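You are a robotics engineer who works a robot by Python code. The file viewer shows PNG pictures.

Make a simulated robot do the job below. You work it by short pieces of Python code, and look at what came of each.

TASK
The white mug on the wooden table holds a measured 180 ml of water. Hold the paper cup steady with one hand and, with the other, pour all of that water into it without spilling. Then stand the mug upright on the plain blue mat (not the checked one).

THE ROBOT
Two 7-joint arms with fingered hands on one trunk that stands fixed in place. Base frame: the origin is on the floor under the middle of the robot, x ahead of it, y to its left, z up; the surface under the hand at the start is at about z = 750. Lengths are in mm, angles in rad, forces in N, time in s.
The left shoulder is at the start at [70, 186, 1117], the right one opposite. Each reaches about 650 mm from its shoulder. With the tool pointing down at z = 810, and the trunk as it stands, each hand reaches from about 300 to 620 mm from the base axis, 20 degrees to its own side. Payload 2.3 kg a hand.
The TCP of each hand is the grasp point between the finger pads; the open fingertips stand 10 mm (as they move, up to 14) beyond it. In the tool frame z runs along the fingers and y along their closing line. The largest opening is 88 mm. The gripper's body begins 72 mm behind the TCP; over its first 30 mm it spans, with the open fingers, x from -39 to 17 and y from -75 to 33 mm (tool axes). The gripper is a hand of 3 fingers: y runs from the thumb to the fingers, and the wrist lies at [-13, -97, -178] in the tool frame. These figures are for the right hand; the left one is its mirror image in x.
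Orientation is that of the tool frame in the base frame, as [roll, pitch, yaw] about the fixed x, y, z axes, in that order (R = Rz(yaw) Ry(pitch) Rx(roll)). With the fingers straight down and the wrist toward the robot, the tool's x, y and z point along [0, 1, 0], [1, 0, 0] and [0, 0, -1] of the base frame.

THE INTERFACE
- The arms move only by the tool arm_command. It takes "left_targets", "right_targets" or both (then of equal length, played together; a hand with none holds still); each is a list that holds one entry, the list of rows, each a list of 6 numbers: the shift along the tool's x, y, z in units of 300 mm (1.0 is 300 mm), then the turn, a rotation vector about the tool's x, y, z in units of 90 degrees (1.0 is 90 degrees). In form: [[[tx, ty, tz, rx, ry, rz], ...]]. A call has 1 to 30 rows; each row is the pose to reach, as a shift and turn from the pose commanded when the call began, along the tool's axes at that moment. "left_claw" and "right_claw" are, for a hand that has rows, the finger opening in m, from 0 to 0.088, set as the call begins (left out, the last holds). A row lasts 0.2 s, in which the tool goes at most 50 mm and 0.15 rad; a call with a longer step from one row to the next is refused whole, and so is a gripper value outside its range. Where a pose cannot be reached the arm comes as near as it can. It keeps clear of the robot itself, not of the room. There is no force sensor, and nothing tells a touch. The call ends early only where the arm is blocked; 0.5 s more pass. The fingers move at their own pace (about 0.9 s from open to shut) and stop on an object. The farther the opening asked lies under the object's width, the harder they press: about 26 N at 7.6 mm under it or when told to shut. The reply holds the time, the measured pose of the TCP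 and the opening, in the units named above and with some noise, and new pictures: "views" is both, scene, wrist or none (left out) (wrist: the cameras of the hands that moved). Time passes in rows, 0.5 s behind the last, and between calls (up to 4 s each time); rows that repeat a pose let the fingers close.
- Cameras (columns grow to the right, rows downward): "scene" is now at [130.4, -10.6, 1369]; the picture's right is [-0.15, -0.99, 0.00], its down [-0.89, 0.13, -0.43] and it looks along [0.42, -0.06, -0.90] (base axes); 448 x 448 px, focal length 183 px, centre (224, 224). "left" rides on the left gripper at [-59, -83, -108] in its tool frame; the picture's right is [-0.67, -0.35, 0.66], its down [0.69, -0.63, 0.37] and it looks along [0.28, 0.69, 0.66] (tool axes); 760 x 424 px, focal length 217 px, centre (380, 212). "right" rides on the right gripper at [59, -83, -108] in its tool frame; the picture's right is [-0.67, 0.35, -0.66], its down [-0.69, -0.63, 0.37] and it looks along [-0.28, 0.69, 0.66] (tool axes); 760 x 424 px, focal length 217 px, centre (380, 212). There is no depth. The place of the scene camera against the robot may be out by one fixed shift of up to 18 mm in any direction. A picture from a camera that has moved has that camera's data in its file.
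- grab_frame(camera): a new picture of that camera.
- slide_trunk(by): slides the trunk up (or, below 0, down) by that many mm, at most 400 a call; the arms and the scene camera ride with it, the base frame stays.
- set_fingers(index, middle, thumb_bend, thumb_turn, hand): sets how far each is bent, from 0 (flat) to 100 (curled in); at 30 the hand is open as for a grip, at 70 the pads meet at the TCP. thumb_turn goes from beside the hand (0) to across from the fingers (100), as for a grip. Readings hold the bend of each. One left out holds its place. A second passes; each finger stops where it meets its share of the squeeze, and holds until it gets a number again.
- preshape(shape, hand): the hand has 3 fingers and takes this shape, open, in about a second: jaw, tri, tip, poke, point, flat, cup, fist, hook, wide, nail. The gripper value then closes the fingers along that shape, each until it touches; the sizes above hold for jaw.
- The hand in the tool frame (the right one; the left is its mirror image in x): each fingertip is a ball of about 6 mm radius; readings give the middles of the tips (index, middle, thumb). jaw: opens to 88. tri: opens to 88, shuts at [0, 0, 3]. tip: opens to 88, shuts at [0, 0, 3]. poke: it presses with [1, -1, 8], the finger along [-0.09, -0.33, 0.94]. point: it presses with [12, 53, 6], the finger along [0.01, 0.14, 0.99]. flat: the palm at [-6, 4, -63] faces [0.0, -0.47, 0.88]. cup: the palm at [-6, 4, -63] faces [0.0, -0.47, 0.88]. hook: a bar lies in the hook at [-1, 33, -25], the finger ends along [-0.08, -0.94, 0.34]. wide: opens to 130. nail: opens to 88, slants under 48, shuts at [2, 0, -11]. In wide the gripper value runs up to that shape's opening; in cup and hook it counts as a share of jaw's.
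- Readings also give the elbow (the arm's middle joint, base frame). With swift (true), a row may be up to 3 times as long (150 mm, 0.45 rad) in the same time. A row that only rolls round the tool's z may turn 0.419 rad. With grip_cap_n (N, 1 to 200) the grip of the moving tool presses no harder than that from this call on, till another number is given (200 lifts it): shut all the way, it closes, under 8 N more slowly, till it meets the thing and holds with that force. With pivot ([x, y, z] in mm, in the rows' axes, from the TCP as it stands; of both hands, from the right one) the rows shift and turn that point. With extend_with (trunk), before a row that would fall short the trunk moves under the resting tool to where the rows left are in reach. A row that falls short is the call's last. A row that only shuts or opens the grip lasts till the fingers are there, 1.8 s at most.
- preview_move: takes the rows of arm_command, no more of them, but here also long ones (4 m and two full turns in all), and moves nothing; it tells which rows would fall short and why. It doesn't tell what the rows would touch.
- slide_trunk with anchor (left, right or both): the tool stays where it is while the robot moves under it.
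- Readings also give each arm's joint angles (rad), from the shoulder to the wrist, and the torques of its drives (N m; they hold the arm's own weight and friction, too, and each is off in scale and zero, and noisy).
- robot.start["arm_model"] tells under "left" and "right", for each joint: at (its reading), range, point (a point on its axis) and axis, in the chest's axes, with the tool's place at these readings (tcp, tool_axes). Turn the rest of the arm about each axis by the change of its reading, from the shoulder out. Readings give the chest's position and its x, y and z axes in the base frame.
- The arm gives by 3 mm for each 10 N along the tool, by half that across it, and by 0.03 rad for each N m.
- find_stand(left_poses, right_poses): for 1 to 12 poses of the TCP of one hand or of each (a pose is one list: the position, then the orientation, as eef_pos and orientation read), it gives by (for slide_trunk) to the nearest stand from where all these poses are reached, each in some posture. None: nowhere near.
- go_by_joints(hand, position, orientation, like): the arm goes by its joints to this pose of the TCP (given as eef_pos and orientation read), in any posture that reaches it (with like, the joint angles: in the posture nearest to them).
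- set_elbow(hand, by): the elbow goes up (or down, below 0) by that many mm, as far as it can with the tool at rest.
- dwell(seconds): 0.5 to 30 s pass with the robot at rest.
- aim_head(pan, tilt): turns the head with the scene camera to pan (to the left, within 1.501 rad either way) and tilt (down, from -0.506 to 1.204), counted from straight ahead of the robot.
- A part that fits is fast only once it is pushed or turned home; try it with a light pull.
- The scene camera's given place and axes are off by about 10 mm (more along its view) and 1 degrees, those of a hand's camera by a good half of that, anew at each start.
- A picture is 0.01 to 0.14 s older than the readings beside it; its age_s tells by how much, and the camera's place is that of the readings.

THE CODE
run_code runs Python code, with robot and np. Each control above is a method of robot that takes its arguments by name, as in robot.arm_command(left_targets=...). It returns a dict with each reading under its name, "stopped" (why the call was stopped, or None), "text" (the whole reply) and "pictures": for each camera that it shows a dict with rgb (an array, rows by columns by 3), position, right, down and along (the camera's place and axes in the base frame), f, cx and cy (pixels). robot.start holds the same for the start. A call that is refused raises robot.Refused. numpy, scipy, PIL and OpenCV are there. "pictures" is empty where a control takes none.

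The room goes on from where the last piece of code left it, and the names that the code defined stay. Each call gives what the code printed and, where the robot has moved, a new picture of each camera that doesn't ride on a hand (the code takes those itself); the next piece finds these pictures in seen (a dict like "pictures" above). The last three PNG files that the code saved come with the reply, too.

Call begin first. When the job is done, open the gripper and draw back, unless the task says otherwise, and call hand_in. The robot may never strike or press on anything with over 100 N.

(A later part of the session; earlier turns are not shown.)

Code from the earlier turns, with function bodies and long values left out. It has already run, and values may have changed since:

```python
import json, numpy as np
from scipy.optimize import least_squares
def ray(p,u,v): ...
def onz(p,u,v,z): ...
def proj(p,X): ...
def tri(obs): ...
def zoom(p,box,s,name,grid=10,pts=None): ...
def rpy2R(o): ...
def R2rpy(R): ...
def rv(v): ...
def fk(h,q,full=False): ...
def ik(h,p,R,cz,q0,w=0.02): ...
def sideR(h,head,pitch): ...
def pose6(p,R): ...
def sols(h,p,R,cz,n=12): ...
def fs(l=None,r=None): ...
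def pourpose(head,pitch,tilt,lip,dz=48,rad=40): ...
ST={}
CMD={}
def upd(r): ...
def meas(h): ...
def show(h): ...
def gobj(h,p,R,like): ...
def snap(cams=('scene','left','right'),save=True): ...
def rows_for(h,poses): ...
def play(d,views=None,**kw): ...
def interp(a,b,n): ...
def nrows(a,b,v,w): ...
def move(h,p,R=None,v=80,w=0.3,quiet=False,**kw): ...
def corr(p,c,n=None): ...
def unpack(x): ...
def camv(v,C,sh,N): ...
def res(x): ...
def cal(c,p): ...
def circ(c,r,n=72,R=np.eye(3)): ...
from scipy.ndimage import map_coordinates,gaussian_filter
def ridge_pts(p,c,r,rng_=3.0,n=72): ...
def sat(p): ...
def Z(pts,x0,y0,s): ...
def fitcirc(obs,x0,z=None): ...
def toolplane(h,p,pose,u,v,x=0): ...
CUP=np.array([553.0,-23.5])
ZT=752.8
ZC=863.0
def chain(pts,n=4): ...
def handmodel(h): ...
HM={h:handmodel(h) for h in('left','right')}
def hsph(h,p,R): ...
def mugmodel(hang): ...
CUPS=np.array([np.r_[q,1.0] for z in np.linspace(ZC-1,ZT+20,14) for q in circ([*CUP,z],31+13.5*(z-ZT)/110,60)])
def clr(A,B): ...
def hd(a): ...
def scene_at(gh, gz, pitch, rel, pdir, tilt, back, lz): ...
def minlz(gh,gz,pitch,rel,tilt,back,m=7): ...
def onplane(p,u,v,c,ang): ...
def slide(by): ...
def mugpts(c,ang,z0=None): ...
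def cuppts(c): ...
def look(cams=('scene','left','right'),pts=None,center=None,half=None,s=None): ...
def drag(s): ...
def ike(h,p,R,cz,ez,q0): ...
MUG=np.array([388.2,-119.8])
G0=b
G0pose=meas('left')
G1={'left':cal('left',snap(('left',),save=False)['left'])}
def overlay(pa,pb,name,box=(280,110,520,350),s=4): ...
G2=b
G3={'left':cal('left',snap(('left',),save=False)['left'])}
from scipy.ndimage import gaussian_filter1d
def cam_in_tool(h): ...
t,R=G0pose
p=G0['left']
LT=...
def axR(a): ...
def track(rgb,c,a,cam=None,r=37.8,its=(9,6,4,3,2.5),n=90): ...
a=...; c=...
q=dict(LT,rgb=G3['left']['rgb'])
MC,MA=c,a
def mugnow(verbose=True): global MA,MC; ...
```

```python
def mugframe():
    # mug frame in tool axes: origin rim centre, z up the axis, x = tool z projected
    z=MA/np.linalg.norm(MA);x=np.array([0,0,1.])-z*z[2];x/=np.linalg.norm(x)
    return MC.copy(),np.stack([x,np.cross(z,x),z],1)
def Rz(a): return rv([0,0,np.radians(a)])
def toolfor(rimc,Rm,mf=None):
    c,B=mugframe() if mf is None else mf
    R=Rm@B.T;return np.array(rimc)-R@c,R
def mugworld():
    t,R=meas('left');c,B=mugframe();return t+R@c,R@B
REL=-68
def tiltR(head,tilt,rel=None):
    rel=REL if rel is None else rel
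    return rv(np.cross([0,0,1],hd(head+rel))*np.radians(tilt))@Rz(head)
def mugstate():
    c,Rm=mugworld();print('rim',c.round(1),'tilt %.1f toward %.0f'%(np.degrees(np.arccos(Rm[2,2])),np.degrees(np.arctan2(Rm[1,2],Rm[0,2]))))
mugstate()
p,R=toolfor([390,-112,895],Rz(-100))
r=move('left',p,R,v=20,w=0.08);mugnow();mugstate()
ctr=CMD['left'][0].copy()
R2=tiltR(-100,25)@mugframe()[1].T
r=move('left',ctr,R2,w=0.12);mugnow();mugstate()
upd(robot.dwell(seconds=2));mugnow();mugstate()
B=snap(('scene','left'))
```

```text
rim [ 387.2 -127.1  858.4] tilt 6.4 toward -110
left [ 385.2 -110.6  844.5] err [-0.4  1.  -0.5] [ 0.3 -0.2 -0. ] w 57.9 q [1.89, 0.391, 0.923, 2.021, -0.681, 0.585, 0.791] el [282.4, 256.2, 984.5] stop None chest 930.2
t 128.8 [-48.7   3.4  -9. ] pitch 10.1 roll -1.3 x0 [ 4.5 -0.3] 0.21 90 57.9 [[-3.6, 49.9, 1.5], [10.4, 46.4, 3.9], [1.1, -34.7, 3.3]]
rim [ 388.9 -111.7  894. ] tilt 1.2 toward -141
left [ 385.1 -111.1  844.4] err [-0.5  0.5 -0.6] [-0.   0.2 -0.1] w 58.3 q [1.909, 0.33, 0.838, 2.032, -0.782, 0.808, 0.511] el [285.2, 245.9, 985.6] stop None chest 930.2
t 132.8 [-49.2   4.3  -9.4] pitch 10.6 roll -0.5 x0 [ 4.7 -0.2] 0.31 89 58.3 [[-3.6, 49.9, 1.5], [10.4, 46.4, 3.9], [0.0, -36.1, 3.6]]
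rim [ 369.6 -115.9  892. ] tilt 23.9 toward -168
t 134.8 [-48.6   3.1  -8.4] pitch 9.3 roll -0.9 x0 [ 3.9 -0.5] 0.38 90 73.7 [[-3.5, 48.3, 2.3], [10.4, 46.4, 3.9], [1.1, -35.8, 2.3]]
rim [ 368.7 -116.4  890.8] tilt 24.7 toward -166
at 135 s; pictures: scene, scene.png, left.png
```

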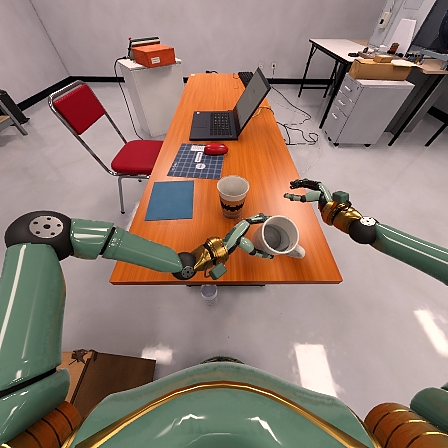

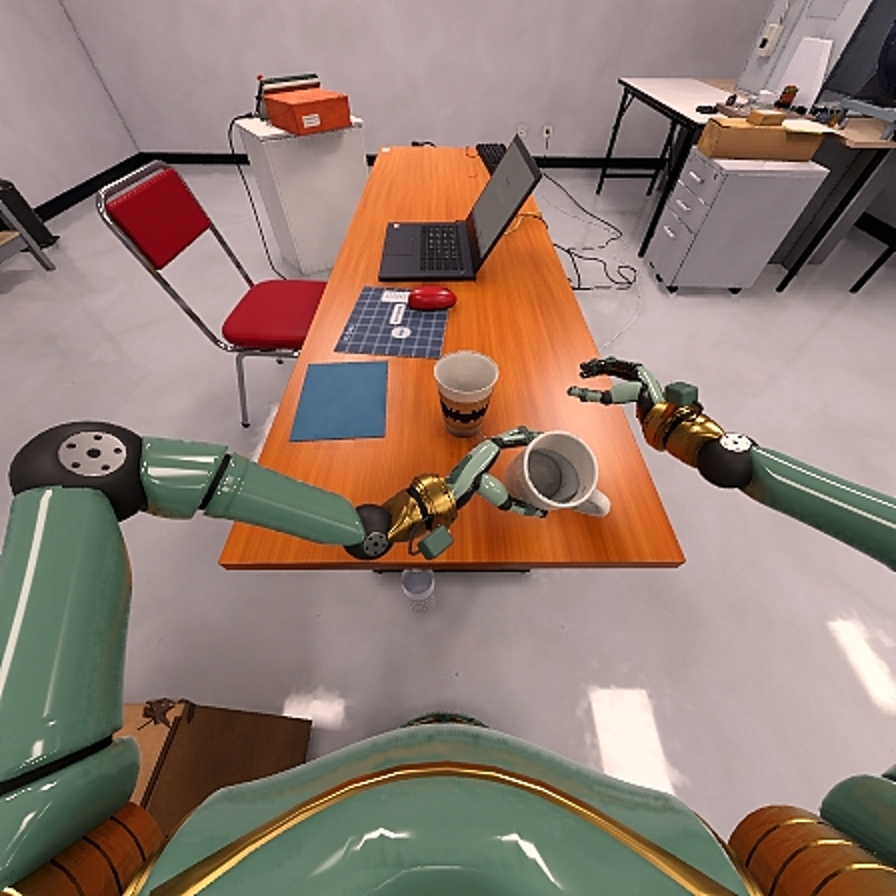

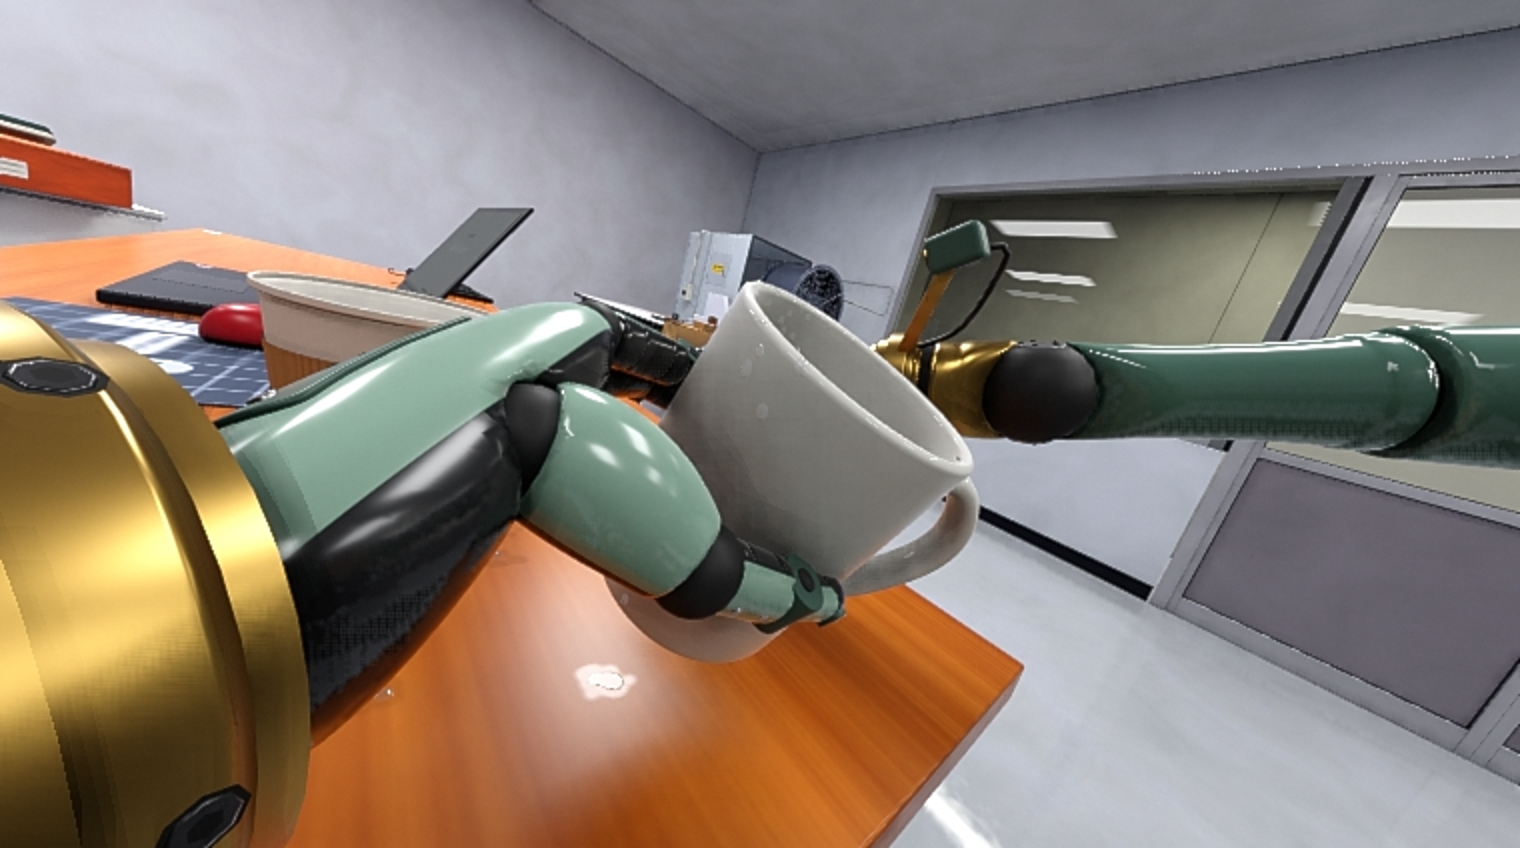

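```python
bs=cal('scene',B['scene']);bl=cal('left',B['left'])
c,Rm=mugworld()
X_,e_=tri([(bs,599/2,506/2),(bl,968/2,520/2)]);loc=Rm.T@(X_-c);print('handle in mug frame',loc,np.degrees(np.arctan2(loc[1],loc[0])),e_)
r=move('left',ctr,Rz(-100)@mugframe()[1].T,w=0.12);mugnow();mugstate()
HREL=-25
def mugsph(p,R):
    c,Bm=mugframe();M=mugmodel(np.radians(HREL));M[:,2]-=94
    return np.c_[p+(c+M[:,:3]@Bm.T)@R.T,M[:,3]]
def check(ps,q0=None,step=2):
    q=np.array(ST['left_joint angles']) if q0 is None else q0
    RHs=hsph('right',*CMD['right'])
    for i in list(range(0,len(ps),step))+[len(ps)-1]:
        p,R=ps[i];M=mugsph(p,R);H=hsph('left',p,R);q,e=ik('left',p,R,ST['chest position'][2],q)
        print(i,p.round(),'mug-cup %.0f hand-cup %.0f vs right %.0f/%.0f table %.0f'%(clr(M,CUPS),clr(H,CUPS),clr(M,RHs),clr(H,RHs),min((H[:,2]-H[:,3]).min(),(M[:,2]-M[:,3]).min())-ZT),q.round(2),round(e,3))
W1=toolfor([410,-70,985],Rz(-85));W2=toolfor([520,100,985],Rz(-58))
seg1=interp(CMD['left'],W1,16);seg2=interp(W1,W2,26)
check(seg1+seg2,step=3)
```

```text
handle in mug frame [ 52.958 -29.252 -20.801] -28.914863056668928 [[0.3, 1.2], [-3.0, -3.2]]
left [ 385.6 -110.4  846.2] err [-0.   1.2  1.2] [ 0.1 -0.1 -0. ] w 59.1 q [1.866, 0.398, 0.935, 2.016, -0.703, 0.592, 0.81] el [285.0, 258.9, 980.0] stop None chest 930.2
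t 138.8 [-48.7   2.7  -8.4] pitch 9.7 roll -1.5 x0 [ 4. -0.] 0.18 90 59.1 [[-5.1, 49.1, 1.9], [10.4, 46.4, 3.9], [1.1, -35.8, 2.3]]
rim [ 389.1 -110.7  895.6] tilt 0.7 toward 144
0 [ 386. -111.  846.] mug-cup 100 hand-cup 69 vs right 68/68 table 48 [ 1.85  0.39  0.94  2.   -0.71  0.59  0.82] 0.0
3 [ 389. -106.  858.] mug-cup 95 hand-cup 66 vs right 65/69 table 60 [ 1.92  0.4   0.92  2.05 -0.63  0.61  0.8 ] 0.0
6 [394. -95. 881.] mug-cup 86 hand-cup 64 vs right 65/75 table 84 [ 2.04  0.42  0.9   2.12 -0.48  0.65  0.77] 0.0
9 [400. -83. 908.] mug-cup 76 hand-cup 70 vs right 60/89 table 110 [ 2.19  0.43  0.87  2.18 -0.33  0.68  0.76] 0.0
12 [404. -74. 928.] mug-cup 72 hand-cup 78 vs right 58/105 table 131 [ 2.3   0.44  0.86  2.21 -0.22  0.68  0.76] 0.0
15 [406. -70. 936.] mug-cup 72 hand-cup 82 vs right 59/111 table 138 [ 2.34  0.44  0.85  2.22 -0.17  0.68  0.75] 0.0
18 [410. -65. 936.] mug-cup 67 hand-cup 79 vs right 61/114 table 138 [ 2.35  0.46  0.84  2.22 -0.17  0.68  0.75] 0.0
21 [420. -49. 936.] mug-cup 55 hand-cup 70 vs right 72/125 table 138 [ 2.36  0.49  0.81  2.22 -0.17  0.67  0.74] 0.0
24 [436. -25. 936.] mug-cup 41 hand-cup 62 vs right 93/144 table 138 [ 2.38  0.55  0.76  2.22 -0.16  0.67  0.73] 0.0
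27 [455.   4. 936.] mug-cup 32 hand-cup 59 vs right 116/172 table 138 [ 2.4   0.6   0.7   2.2  -0.16  0.66  0.72] 0.0
30 [475.  34. 936.] mug-cup 31 hand-cup 65 vs right 133/188 table 138 [ 2.42  0.65  0.65  2.17 -0.15  0.65  0.7 ] 0.0
33 [493.  61. 936.] mug-cup 35 hand-cup 80 vs right 154/203 table 138 [ 2.43  0.68  0.6   2.12 -0.13  0.64  0.69] 0.0
36 [507.  83. 936.] mug-cup 43 hand-cup 96 vs right 175/217 table 138 [ 2.44  0.7   0.57  2.08 -0.12  0.63  0.69] 0.0
39 [515.  95. 936.] mug-cup 51 hand-cup 97 vs right 187/226 table 138 [ 2.44  0.71  0.56  2.06 -0.11  0.62  0.68] 0.0
41 [517.  98. 936.] mug-cup 52 hand-cup 98 vs right 190/228 table 138 [ 2.44  0.71  0.55  2.05 -0.11  0.62  0.68] 0.0
at 139 s; pictures: scene
```

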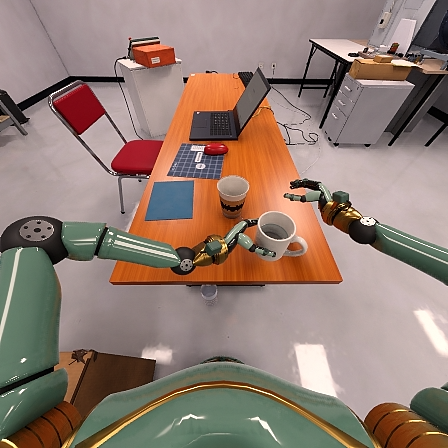

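```python
HREL=-27
def extra(r):
    keys=('time_s','left_','right_','trunk travel','chest ','head pan')
    return [l for l in r['text'].split('\n') if not l.startswith(keys)]
r=play({'left':seg1});show('left');print(extra(r));mugnow();mugstate()
r=play({'left':seg2});show('left');print(extra(r));mugnow();mugstate()
b=look(pts=cuppts(CUP))
```

```text
left [406.7 -70.5 936.8] err [ 0.7 -0.1  1.1] [-0.1  0.1  0. ] w 72.2 q [2.351, 0.456, 0.859, 2.224, -0.166, 0.675, 0.745] el [231.5, 270.1, 1066.2] stop None chest 930.2
["left joints allow a turn about the tool's z of: [6.109, -3.142]"]
t 142.4 [-48.3   2.3  -8.3] pitch 9.2 roll -1.9 x0 [ 3.9 -0.4] 0.43 90 72.2 [[-4.2, 49.0, 2.5], [10.4, 46.4, 3.9], [2.1, -35.5, 3.1]]
rim [410.4 -70.1 985.7] tilt 0.5 toward -117
left [517.2  99.1 935. ] err [ 0.6  1.3 -0.7] [0.2 0.3 0.2] w 57.1 q [2.48, 0.702, 0.536, 2.058, -0.099, 0.611, 0.691] el [198.1, 327.7, 1060.3] stop None chest 927.9
["left joints allow a turn about the tool's z of: [2.618, -2.443]"]
t 148.2 [-48.6   3.6  -3.8] pitch 5.5 roll -1.0 x0 [4.4 0.9] 0.23 90 57.1 [[-5.1, 49.7, 1.4], [10.4, 46.4, 3.9], [0.9, -35.8, 2.9]]
rim [524.   97.8 983.4] tilt 4.5 toward -49
scene box [193, 150, 275, 244] scale 10
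left box [337, 269, 503, 424] scale 6
right box [110, 255, 333, 424] scale 4
at 148 s; pictures: scene, scene.png, left.png, right.png
```

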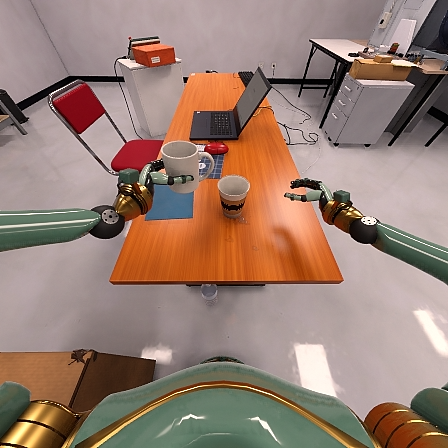

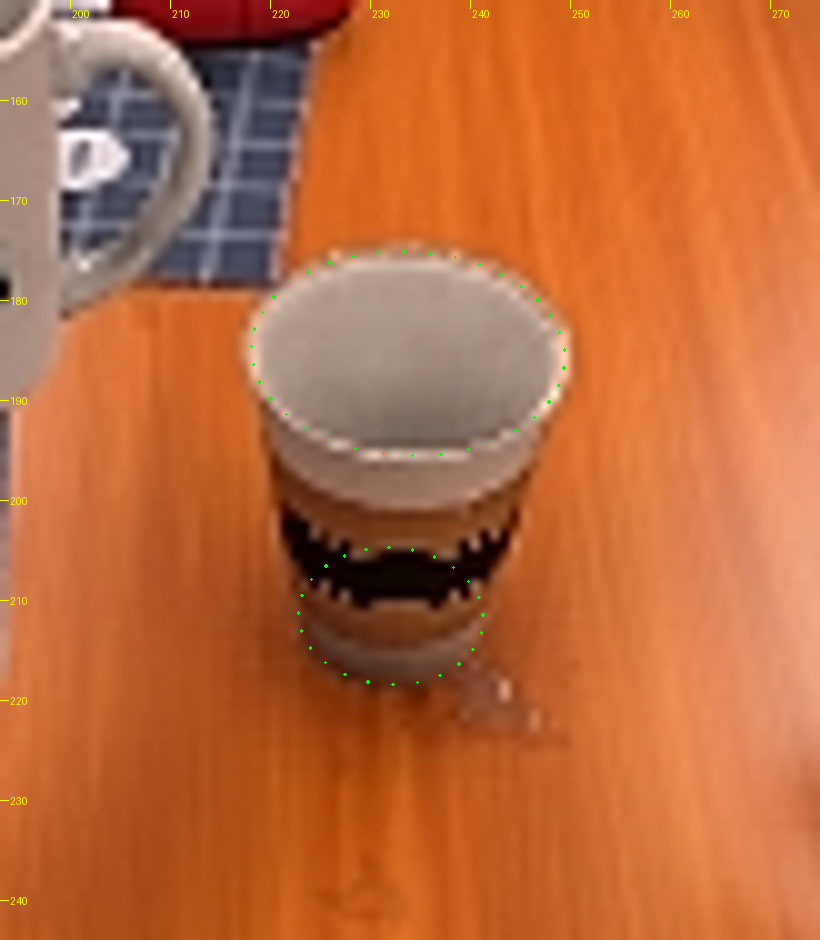

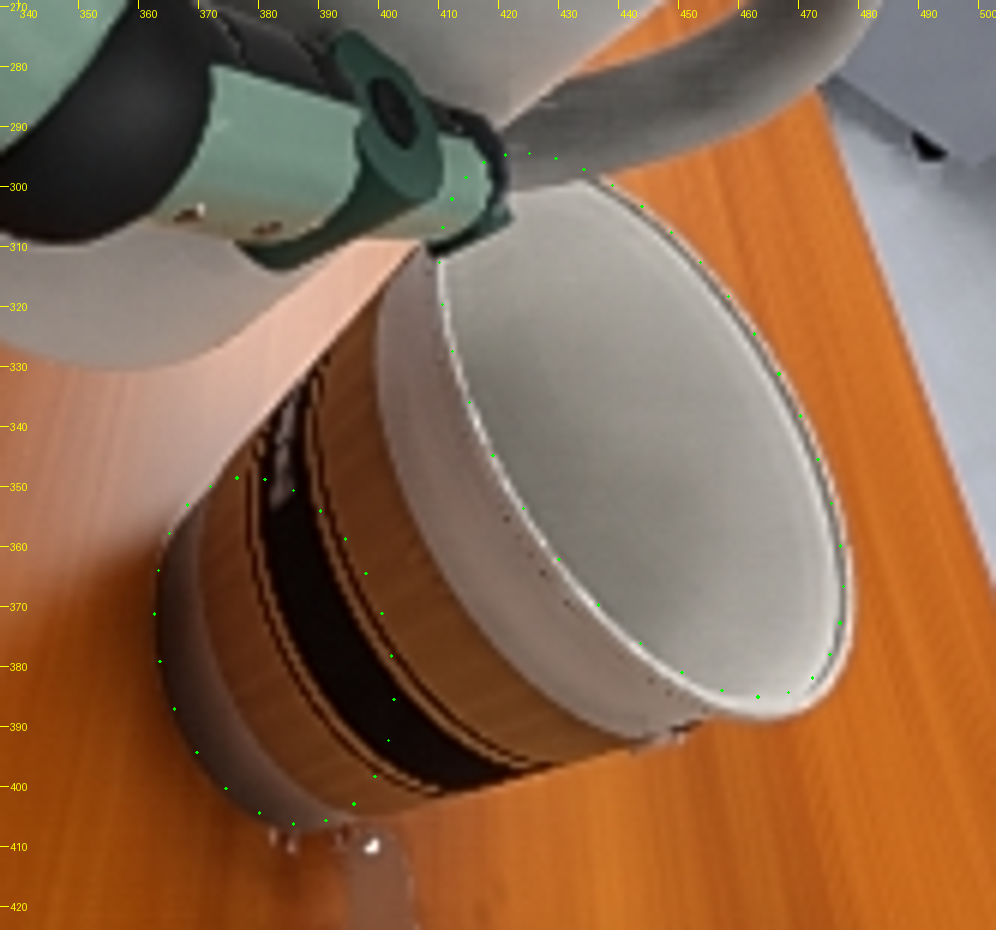

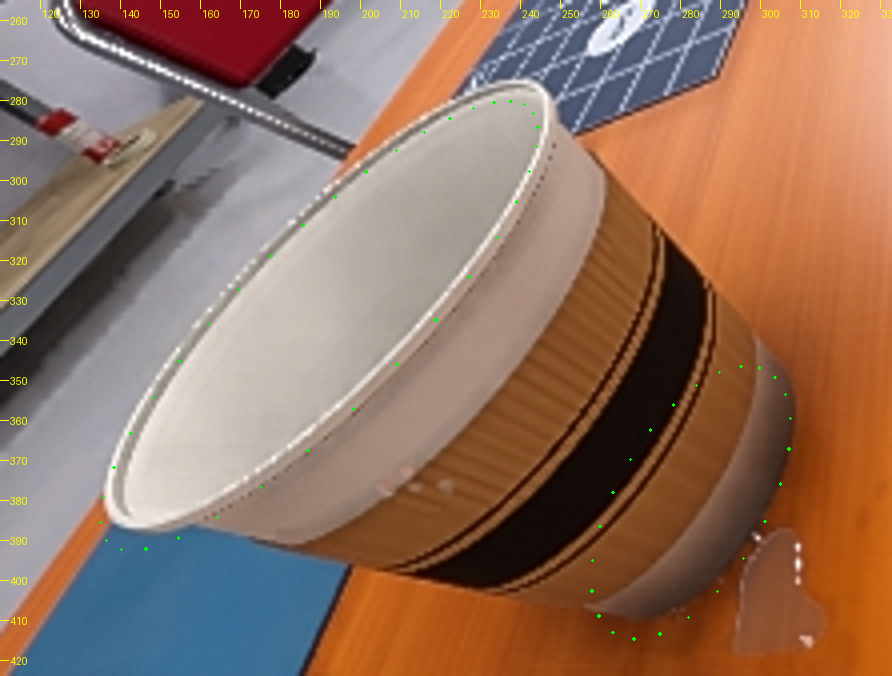

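```python
mugnow()
for i in range(3):
    upd(robot.dwell(seconds=1));rgb=mugnow()
q=dict(LT,rgb=rgb)
zoom(q,(270,120,510,345),5,'c.png',pts=proj(q,np.r_[circ(MC,37.8,60,axR(MA)),circ(MC-MA*91.5,37.6,60,axR(MA))]))
bb=look(('scene',),pts=mugsph(*meas('left'))[::40,:3])
```

```text
t 148.2 [-48.6   3.6  -3.8] pitch 5.5 roll -1.0 x0 [4.4 0.9] 0.22 90 57.1 [[-5.1, 49.7, 1.4], [10.4, 46.4, 3.9], [0.9, -35.8, 2.9]]
t 149.2 [-48.6   3.6  -3.8] pitch 5.5 roll -1.0 x0 [4.4 0.9] 0.23 90 57.1 [[-5.1, 49.7, 1.4], [10.4, 46.4, 3.9], [0.9, -35.8, 2.9]]
t 150.2 [-48.6   3.6  -3.8] pitch 5.5 roll -1.0 x0 [4.4 0.9] 0.23 90 57.1 [[-5.1, 49.7, 1.4], [10.4, 46.4, 3.9], [0.9, -35.8, 2.9]]
t 151.2 [-48.6   3.6  -3.7] pitch 5.5 roll -1.0 x0 [4.5 1. ] 0.21 90 57.1 [[-5.1, 49.7, 1.4], [10.4, 46.4, 3.9], [0.9, -35.8, 2.9]]
scene box [140, 119, 224, 217] scale 10
at 151 s; pictures: scene, c.png, scene.png
```

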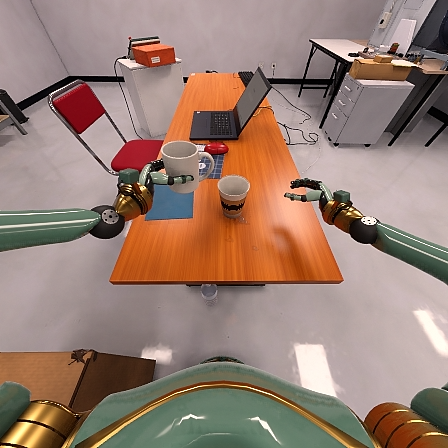

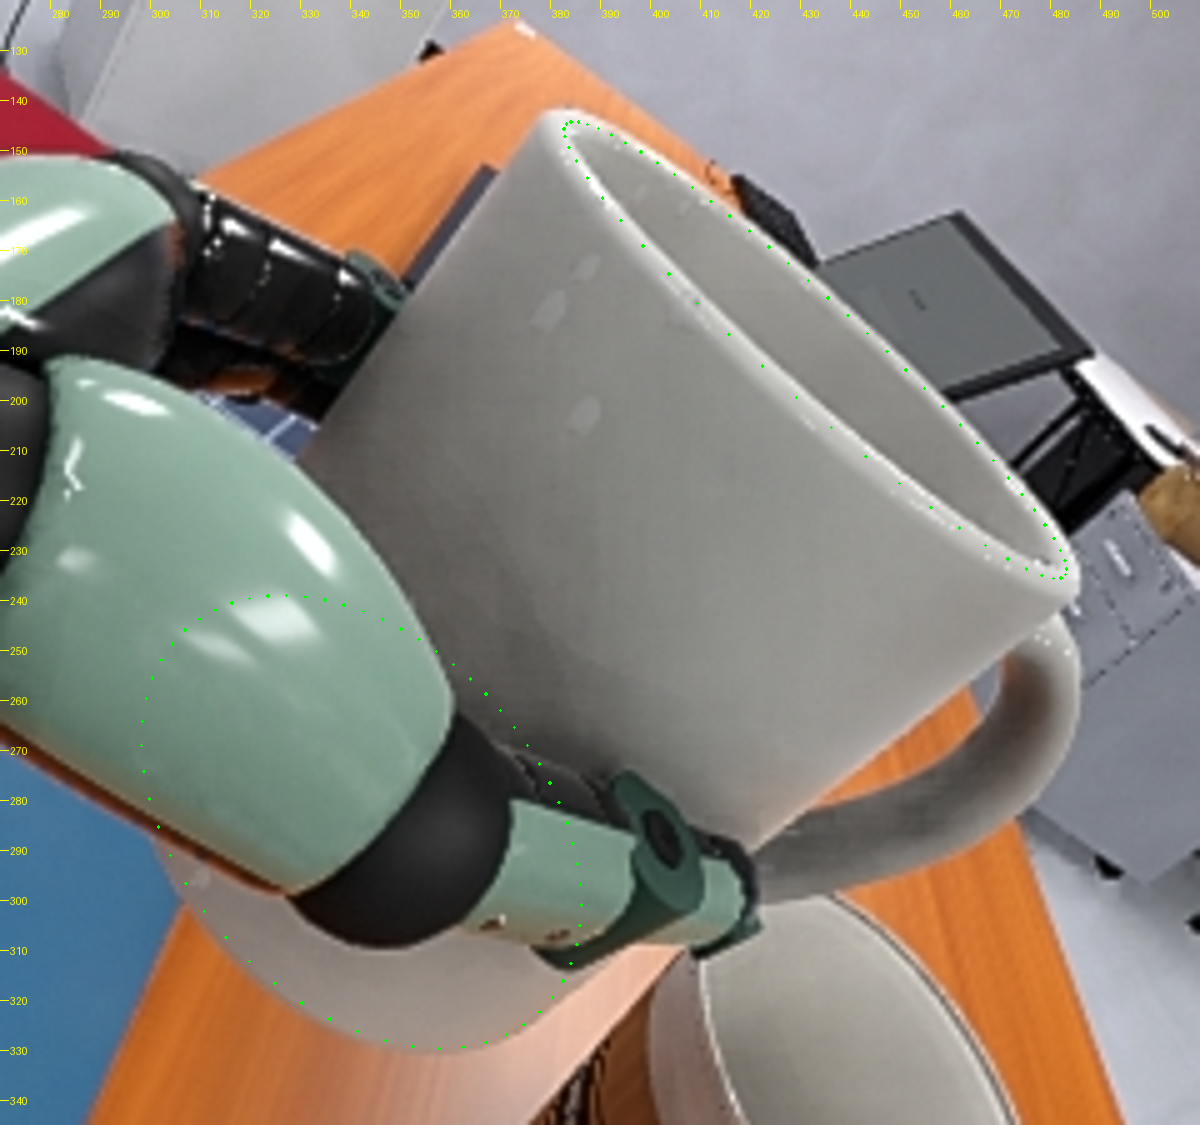

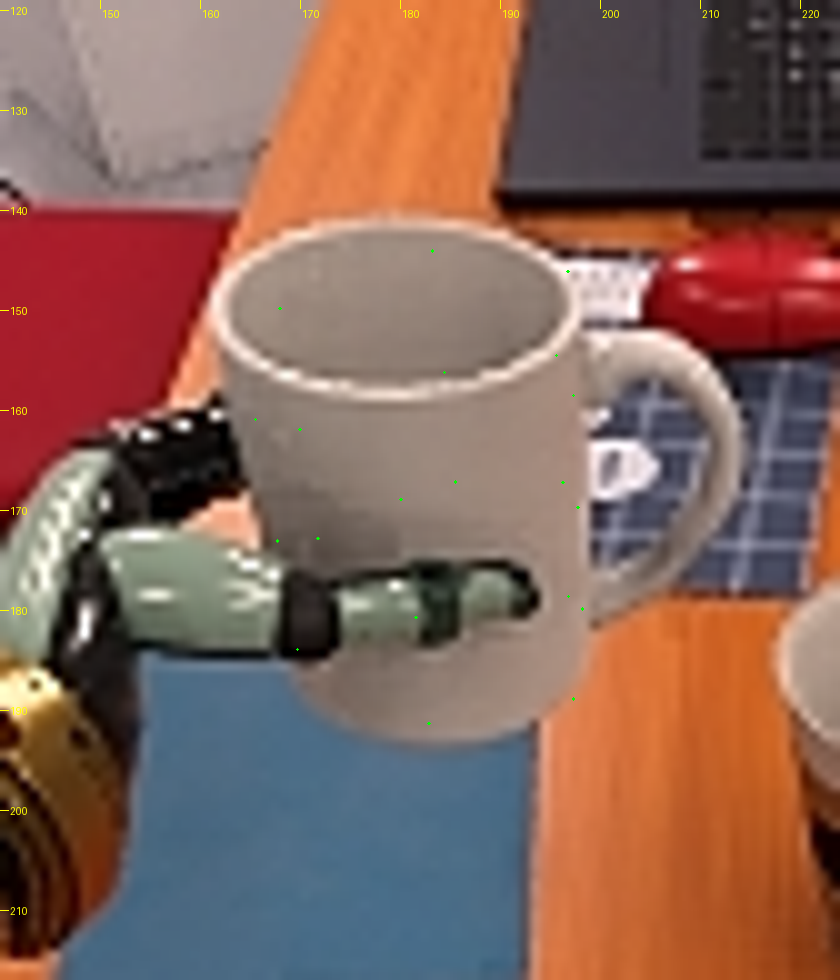

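```python
r=move('left',CMD['left'][0],Rz(-58)@mugframe()[1].T,w=0.05);mugnow();mugstate()
upd(robot.preshape(shape='wide',hand='right'))
RH=68;Rc=sideR('right',RH,16);CUPR=np.array([555.,-23.3])
pc=np.r_[CUPR,ZT+49]+hd(RH)*3-Rc[:,1]*2.5
r=move('right',pc-hd(RH)*72,Rc,v=60,right_claw=0.116,grip_cap_n=3);print(extra(r));mugnow()
b=look(pts=np.r_[cuppts(CUPR),[pc-hd(RH)*80]])
```

```text
left [516.9  99.1 934.7] err [ 0.3  1.3 -1. ] [-0.2 -0.   0.3] w 57.1 q [2.389, 0.756, 0.595, 2.07, -0.204, 0.693, 0.73] el [200.7, 332.8, 1042.9] stop None chest 927.9
t 153.3 [-48.7   3.7  -3.6] pitch 5.4 roll -1.3 x0 [4.8 1. ] 0.26 90 57.1 [[-5.1, 49.7, 1.4], [10.4, 46.4, 3.9], [0.9, -35.8, 2.9]]
rim [521.3 100.8 983.4] tilt 0.2 toward -161
right [525.8 -86.  800.7] err [-1.   0.3 -1.1] [-0.   0.2 -0.3] w 116.1 q [1.515, 0.918, 1.269, 1.806, -0.335, 0.394, 0.152] el [227.4, -353.9, 908.5] stop None chest 927.7
["right joints allow a turn about the tool's z of: [2.094, -0.175]"]
t 156.5 [-48.5   4.1  -3.9] pitch 6.0 roll -1.0 x0 [4.9 1.2] 0.28 90 57.2 [[-5.1, 50.4, 2.4], [10.4, 46.4, 3.9], [1.5, -36.5, 2.9]]
scene box [193, 149, 283, 243] scale 10
left box [325, 273, 493, 424] scale 5
right box [190, 147, 412, 343] scale 4
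at 156 s; pictures: scene, scene.png, left.png, right.png
```

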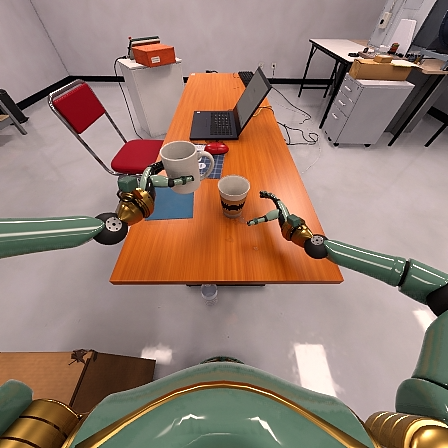

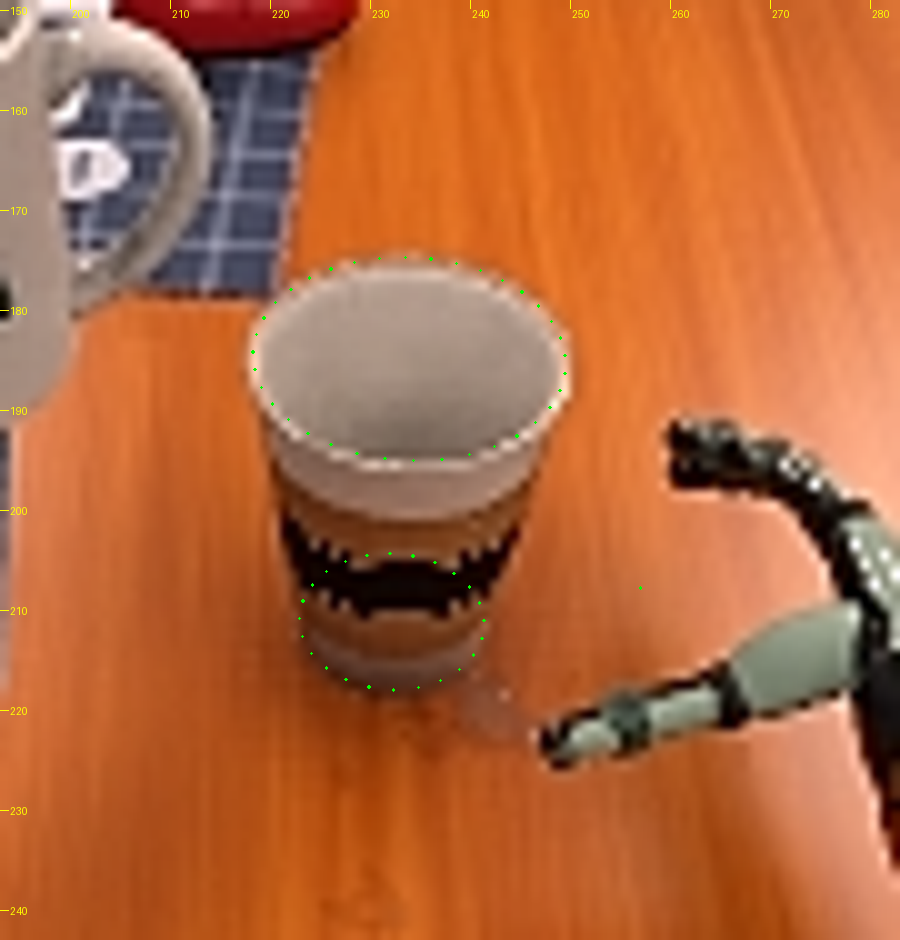

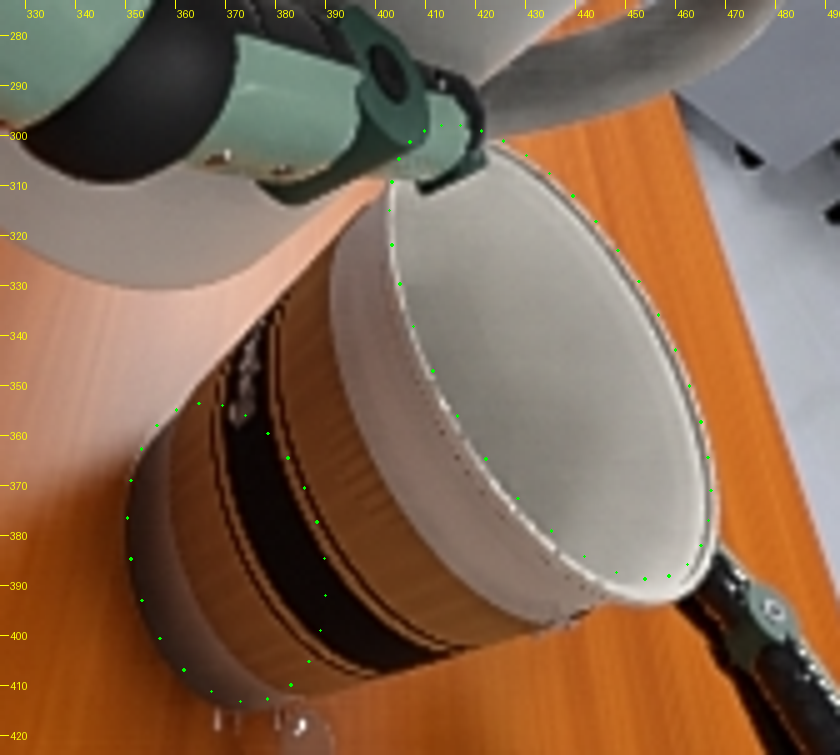

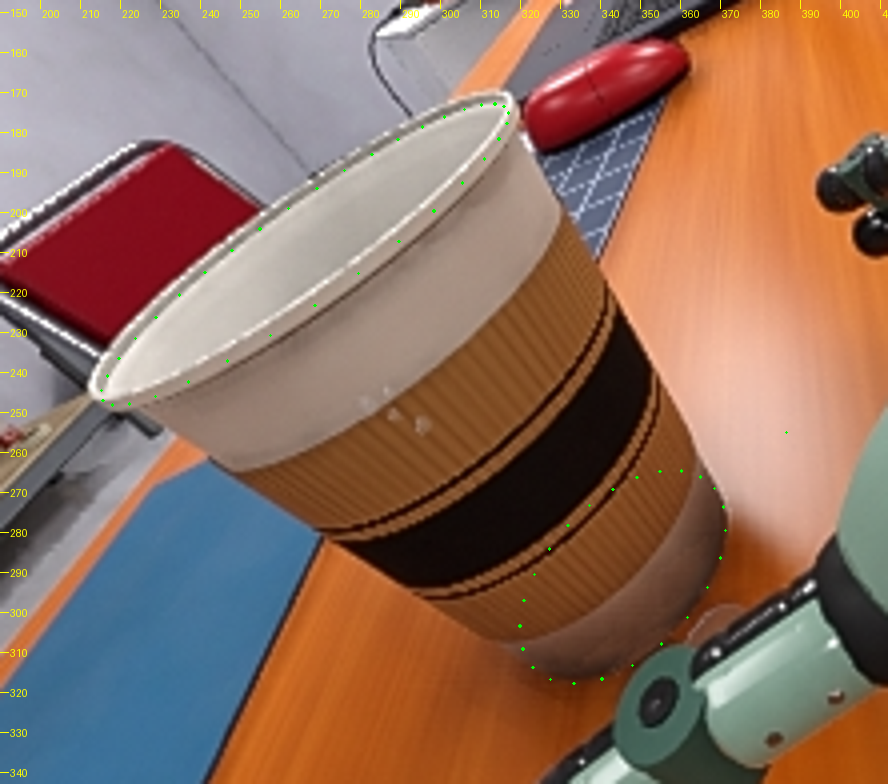

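```python
CUPR=np.array([554.2,-23.4])
pc=np.r_[CUPR,ZT+49]+hd(RH)*2.5-Rc[:,1]*3+[0.7,0,1]
r=move('right',pc,Rc,v=30);print(extra(r))
C0=snap(('right','scene'),save=False)
r=play({'right':[CMD['right']]*2},right_claw=0.10,grip_cap_n=3);print(ST['right_grip_width'],ST['right_fingertips'])
r=play({'right':[CMD['right']]*12},right_claw=0.0,grip_cap_n=3);print(ST['right_grip_width'],ST['right_fingertips'],ST['right_bend']);show('right')
mugnow()
b=look(pts=np.r_[cuppts(CUPR),[pc-hd(RH)*80]])
```

```text
right [553.  -20.9 802.6] err [-0.1 -0.9 -0.2] [-0.1  0.3 -0.3] w 116.1 q [1.548, 0.627, 1.237, 1.634, -0.22, 0.494, 0.147] el [267.3, -302.2, 912.4] stop None chest 927.7
["right joints allow a turn about the tool's z of: [0.698, -0.349]"]
100.6 [[5.2, 54.7, -1.4], [-9.4, 56.4, 0.0], [0.9, -56.0, -1.4]]
71.9 [[5.0, 43.9, 4.3], [-8.1, 36.0, 2.3], [-0.3, -42.9, 3.6]] [35.0, 43.0, 36.0, 98.0]
right [552.9 -20.7 802.7] err [-0.2 -0.7 -0.1] [-0.1  0.3 -0.3] w 71.9 q [1.548, 0.627, 1.237, 1.634, -0.22, 0.494, 0.147] el [267.3, -302.2, 912.4] stop None chest 927.7
t 164.1 [-48.3   3.9  -3.2] pitch 4.9 roll -1.2 x0 [4.9 0.9] 0.27 90 57.5 [[-4.5, 49.6, 1.2], [10.4, 46.4, 3.9], [0.7, -35.4, 2.7]]
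scene box [193, 149, 283, 244] scale 10
left box [325, 273, 493, 424] scale 5
right box [243, 121, 527, 356] scale 3
at 164 s; pictures: scene, scene.png, left.png, right.png
```

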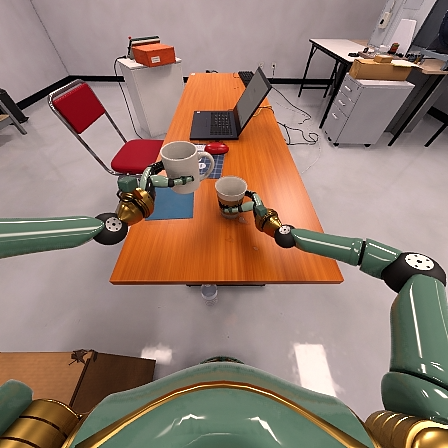

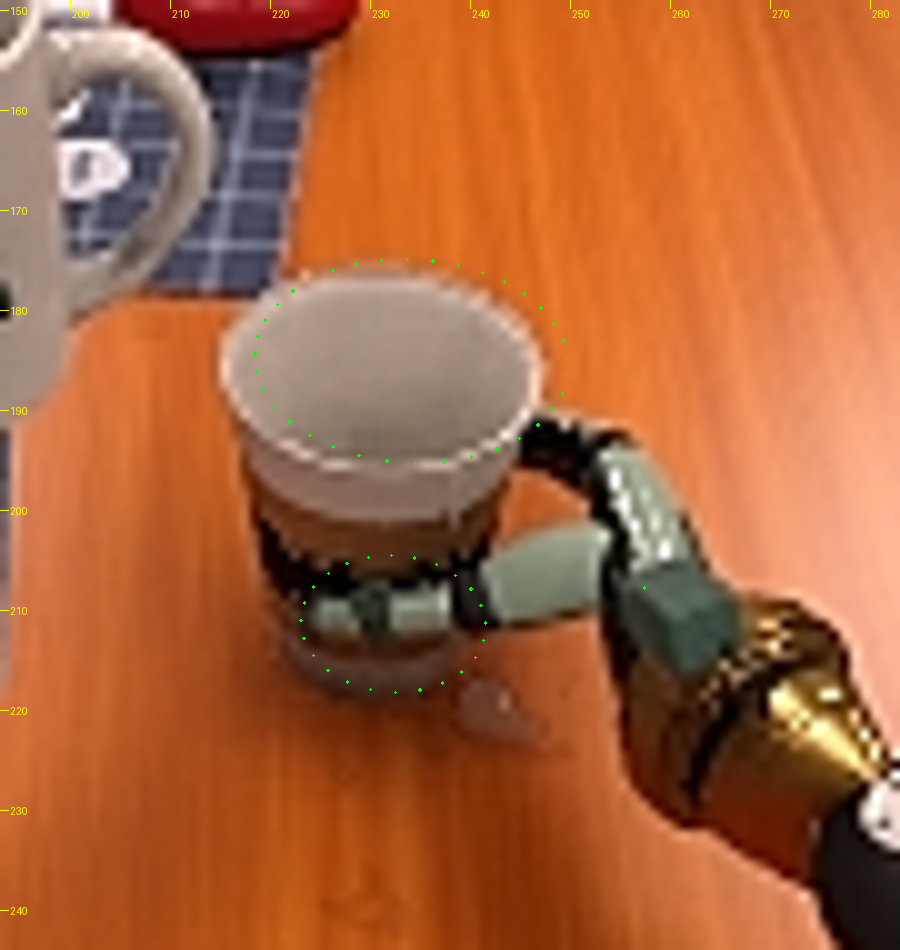

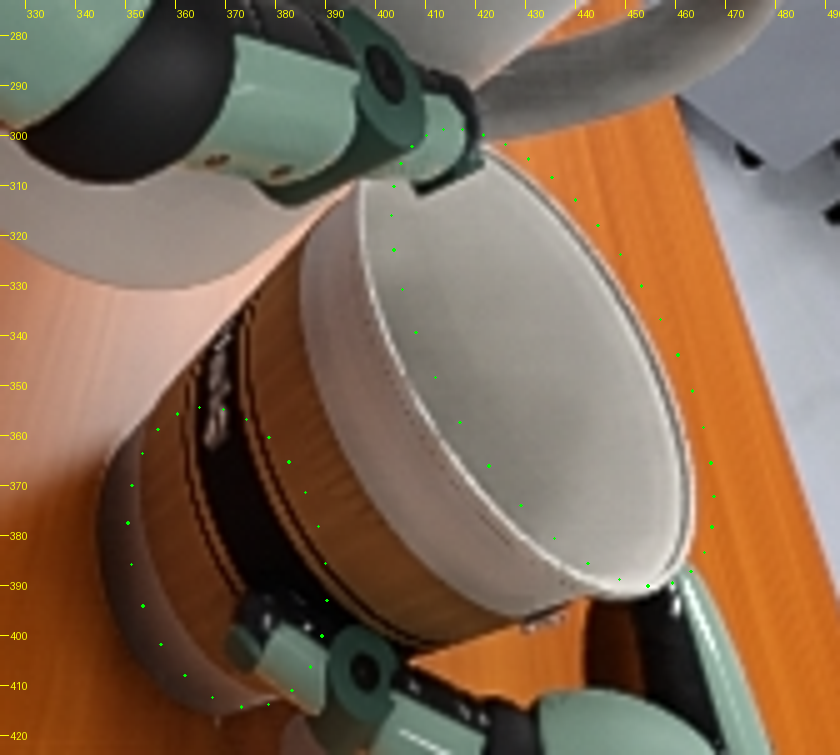

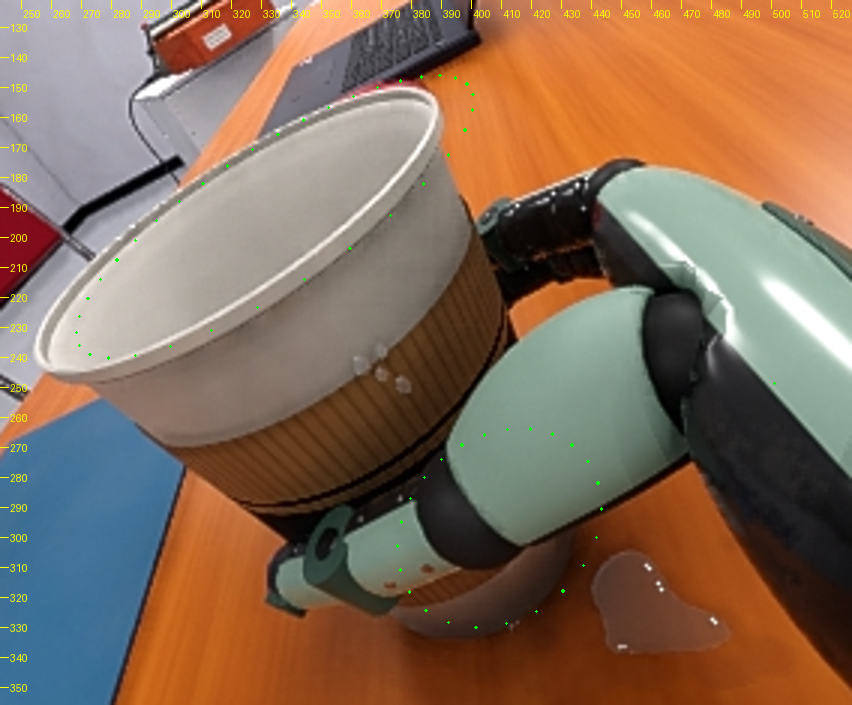

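```python
co=[(b['right'],Z([(410,92),(330,112),(200,180),(100,262),(42,350),(70,375),(160,355),(280,290),(380,208),(437,120)],243,121,3)),
(b['left'],Z([(362,200),(385,340),(450,450),(540,540),(630,595),(675,570),(690,490),(650,350),(570,225),(500,158)],325,273,5)),
(b['scene'],Z([(370,275),(280,295),(227,365),(265,430),(370,465),(480,445),(538,375),(490,305)],193,149,10))]
print(fitcirc(co,[551,-16,43,862]),[fitcirc([o],[551,-16,43],862.6) for o in co])
print('base',fitcirc([(b['right'],Z([(400,620),(460,637),(530,610),(572,545)],243,121,3)),(b['left'],Z([(100,520),(120,620),(170,692),(220,714)],325,273,5)),(b['scene'],Z([(290,665),(330,692),(380,697),(430,685)],193,149,10))],[551,-16,30],ZT))
CUP=np.array([551.5,-15.5])
def setcup():
    global CUPS
    CUPS=np.array([np.r_[q,1.0] for z in np.linspace(ZC-1,ZT+20,14) for q in circ([*CUP,z],31+13.5*(z-ZT)/110,60)])
setcup()
# actual thumb is closer to the mug than in the first model
def handmodel2():
    s=chain([(1,-36,3,7.5),(1,-38,-14,10),(0,-33,-38,10),(0,-24,-55,14),(0,-15,-73,14)])
    return np.r_[np.array(s),HM['left'][16:]]
HM['left']=handmodel2()
PD=-122
def pour(tilt,back,lz,rel=None,pd=None,mf=None):
    rel=REL if rel is None else rel;pd=PD if pd is None else pd
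    Rm=tiltR(pd-rel,tilt,rel);lip=np.r_[CUP,ZC+lz]-hd(pd)*back
    return toolfor(lip-Rm@(hd(rel)*38),Rm,mf)
RHs=hsph('right',*CMD['right'])
for rel in(-70,-75,-80):
  for back in(14,18,22):
    o=[]
    for t in(40,45,50,55,60,70,80,90,100,115):
        for lz in range(70,4,-2):
            p,R=pour(t,back,lz,rel)
            if min(clr(mugsph(p,R),CUPS),clr(hsph('left',p,R),CUPS))<7: break
        o.append(lz+2)
    print(rel,back,o)
```

```text
(array([549.057, -15.604,  41.998, 863.389]), np.float64(1.570284594824017)) [(array([553.177, -15.996,  43.674]), np.float64(0.7660438108746926)), (array([548.644, -15.188,  42.333]), np.float64(1.2247798855700076)), (array([549.891, -14.87 ,  41.462]), np.float64(1.0129513500359364))]
base (array([551.558, -15.985,  29.892]), np.float64(0.8693030990863437))
-70 14 [54, 50, 46, 40, 34, 28, 22, 16, 14, 8]
-70 18 [52, 48, 42, 34, 30, 24, 20, 16, 12, 8]
-70 22 [50, 44, 32, 30, 26, 20, 16, 12, 8, 8]
-75 14 [54, 50, 46, 42, 36, 22, 16, 12, 8, 8]
-75 18 [54, 50, 44, 38, 26, 20, 14, 10, 8, 8]
-75 22 [52, 46, 38, 28, 24, 18, 14, 10, 8, 8]
-80 14 [56, 52, 48, 44, 38, 24, 16, 10, 8, 8]
-80 18 [54, 50, 46, 40, 32, 20, 14, 10, 8, 8]
-80 22 [52, 48, 40, 28, 24, 18, 14, 10, 8, 8]
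at 164 s; pictures: none, as the robot has not moved
```

```python
from scipy.interpolate import PchipInterpolator as PC
CUP=np.array([551.0,-15.6]);setcup();REL=-75
ri,Hh=34.5,88.5
xs=np.linspace(-ri,ri,201);wd=2*np.sqrt(ri**2-xs**2)
def vol(th,h):
    t=np.radians(min(th,89.9));z=Hh-(ri-xs)*np.tan(t)+h/np.cos(t)
    return (np.clip(z,0,Hh)*wd).sum()*(xs[1]-xs[0])/1000
from scipy.optimize import brentq
T=np.array([0,0.4,0.8,1.2,1.6,2.0,3.0,4.0,4.6,5.2,5.7,6.0]);TH=np.array([38,40,45,51,55.5,58.8,66,74.5,81,89.5,97.5,100])
thf=PC(T,TH);Vv=178.;log=[]
for t in np.arange(0,6.5,0.02):
    th=float(thf(min(t,6)))
    h=0 if vol(th,0)>=Vv else brentq(lambda h:vol(th,h)-Vv,0,60)
    Q=0.6*np.pi/2*np.sqrt(ri*9810/np.sin(np.radians(th)))*h*h/1000
    Vv=max(0,Vv-Q*0.02);log.append((t,th,h,Q,Vv))
print(np.array(log)[::20].round(1))
backf=PC([38,48,60,80,95,115],[22,18,18,16,12,8]);lzf=PC([38,45,50,55,60,70,80,90,115],[57,52,47,42,36,28,24,22,22])
def pourat(t,mf=None): return pour(t,float(backf(t)),float(lzf(t)),mf=mf)
A0=pour(0,75,135);A1=pour(20,50,85)
pre1=interp(CMD['left'],A0,14)
sB=[0.5-0.5*np.cos(np.pi*i/28) for i in range(1,29)]
pre2=[pour(38*s,float(np.interp(s,[0,1],[75,22])),float(np.interp(s,[0,1],[135,57]))) for s in sB]
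main=[pourat(float(thf(0.2*i))) for i in range(1,31)]
check(pre1+pre2+main+[pourat(108),pourat(115)],step=4)
```

```text
[[  0.   38.    0.    0.  178. ]
 [  0.4  40.    0.    0.  178. ]
 [  0.8  45.    0.    0.  178. ]
 [  1.2  51.    1.1   0.7 178. ]
 [  1.6  55.5   5.   14.8 175. ]
 [  2.   58.8   6.8  27.5 166.2]
 [  2.4  61.7   7.7  34.2 153.6]
 [  2.8  64.5   8.1  37.4 139.2]
 [  3.2  67.6   8.4  40.5 123.6]
 [  3.6  70.9   8.7  42.8 106.9]
 [  4.   74.5   9.   45.   89.3]
 [  4.4  78.7   9.3  47.7  70.8]
 [  4.8  83.6   9.7  51.7  51. ]
 [  5.2  89.5   9.9  53.7  29.6]
 [  5.6  96.2   6.5  23.   15.4]
 [  6.  100.    4.4  10.9   9. ]
 [  6.4 100.    3.3   6.2   5.8]]
0 [518.  98. 936.] mug-cup 44 hand-cup 90 vs right 100/131 table 137 [ 2.37  0.74  0.6   2.05 -0.21  0.69  0.73] 0.0
4 [542.  92. 940.] mug-cup 41 hand-cup 82 vs right 104/136 table 141 [ 2.33  0.64  0.62  1.94 -0.13  0.7   0.75] 0.0
8 [581.  83. 946.] mug-cup 44 hand-cup 80 vs right 116/146 table 147 [2.26 0.47 0.65 1.73 0.01 0.7  0.75] 0.0
12 [606.  78. 949.] mug-cup 50 hand-cup 83 vs right 116/150 table 151 [2.22 0.37 0.65 1.58 0.11 0.68 0.74] 0.0
16 [606.  77. 948.] mug-cup 49 hand-cup 81 vs right 115/148 table 149 [2.22 0.36 0.65 1.57 0.1  0.69 0.73] 0.0
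20 [605.  75. 942.] mug-cup 43 hand-cup 72 vs right 109/140 table 140 [2.2  0.34 0.64 1.58 0.05 0.75 0.72] 0.0
24 [602.  71. 932.] mug-cup 36 hand-cup 57 vs right 100/127 table 127 [ 2.17  0.32  0.61  1.6  -0.02  0.83  0.69] 0.0
28 [599.  65. 922.] mug-cup 32 hand-cup 41 vs right 89/111 table 114 [ 2.14  0.28  0.57  1.61 -0.09  0.94  0.64] 0.0
32 [595.  59. 912.] mug-cup 26 hand-cup 26 vs right 76/92 table 103 [ 2.12  0.23  0.53  1.61 -0.14  1.03  0.58] 0.0
36 [592.  54. 906.] mug-cup 19 hand-cup 16 vs right 66/78 table 93 [ 2.1   0.2   0.5   1.61 -0.17  1.1   0.54] 0.0
40 [591.  52. 903.] mug-cup 16 hand-cup 11 vs right 62/73 table 88 [ 2.09  0.18  0.48  1.61 -0.18  1.13  0.51] 0.0
44 [590.  51. 904.] mug-cup 16 hand-cup 11 vs right 62/69 table 86 [ 2.09  0.16  0.46  1.61 -0.2   1.15  0.48] 0.0
48 [590.  51. 905.] mug-cup 17 hand-cup 10 vs right 61/65 table 80 [ 2.09  0.12  0.39  1.58 -0.26  1.21  0.4 ] 0.0
52 [590.  51. 904.] mug-cup 16 hand-cup 10 vs right 60/65 table 76 [ 2.08  0.1   0.35  1.57 -0.29  1.24  0.34] 0.0
56 [589.  50. 905.] mug-cup 15 hand-cup 12 vs right 60/66 table 74 [ 2.08  0.08  0.31  1.56 -0.32  1.27  0.3 ] 0.0
60 [588.  48. 907.] mug-cup 15 hand-cup 14 vs right 60/68 table 74 [ 2.09  0.06  0.27  1.55 -0.34  1.3   0.24] 0.0
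64 [586.  44. 912.] mug-cup 15 hand-cup 17 vs right 62/70 table 77 [ 2.11  0.02  0.23  1.55 -0.37  1.33  0.17] 0.0
68 [581.  36. 921.] mug-cup 17 hand-cup 21 vs right 65/72 table 84 [ 2.14 -0.03  0.17  1.55 -0.4   1.36  0.06] 0.0
72 [573.  24. 932.] mug-cup 21 hand-cup 30 vs right 71/69 table 79 [ 2.2  -0.11  0.1   1.57 -0.44  1.39 -0.09] 0.0
73 [569.  17. 936.] mug-cup 24 hand-cup 34 vs right 73/68 table 77 [ 2.22 -0.14  0.06  1.58 -0.45  1.4  -0.15] 0.0
at 164 s; pictures: none, as the robot has not moved
```

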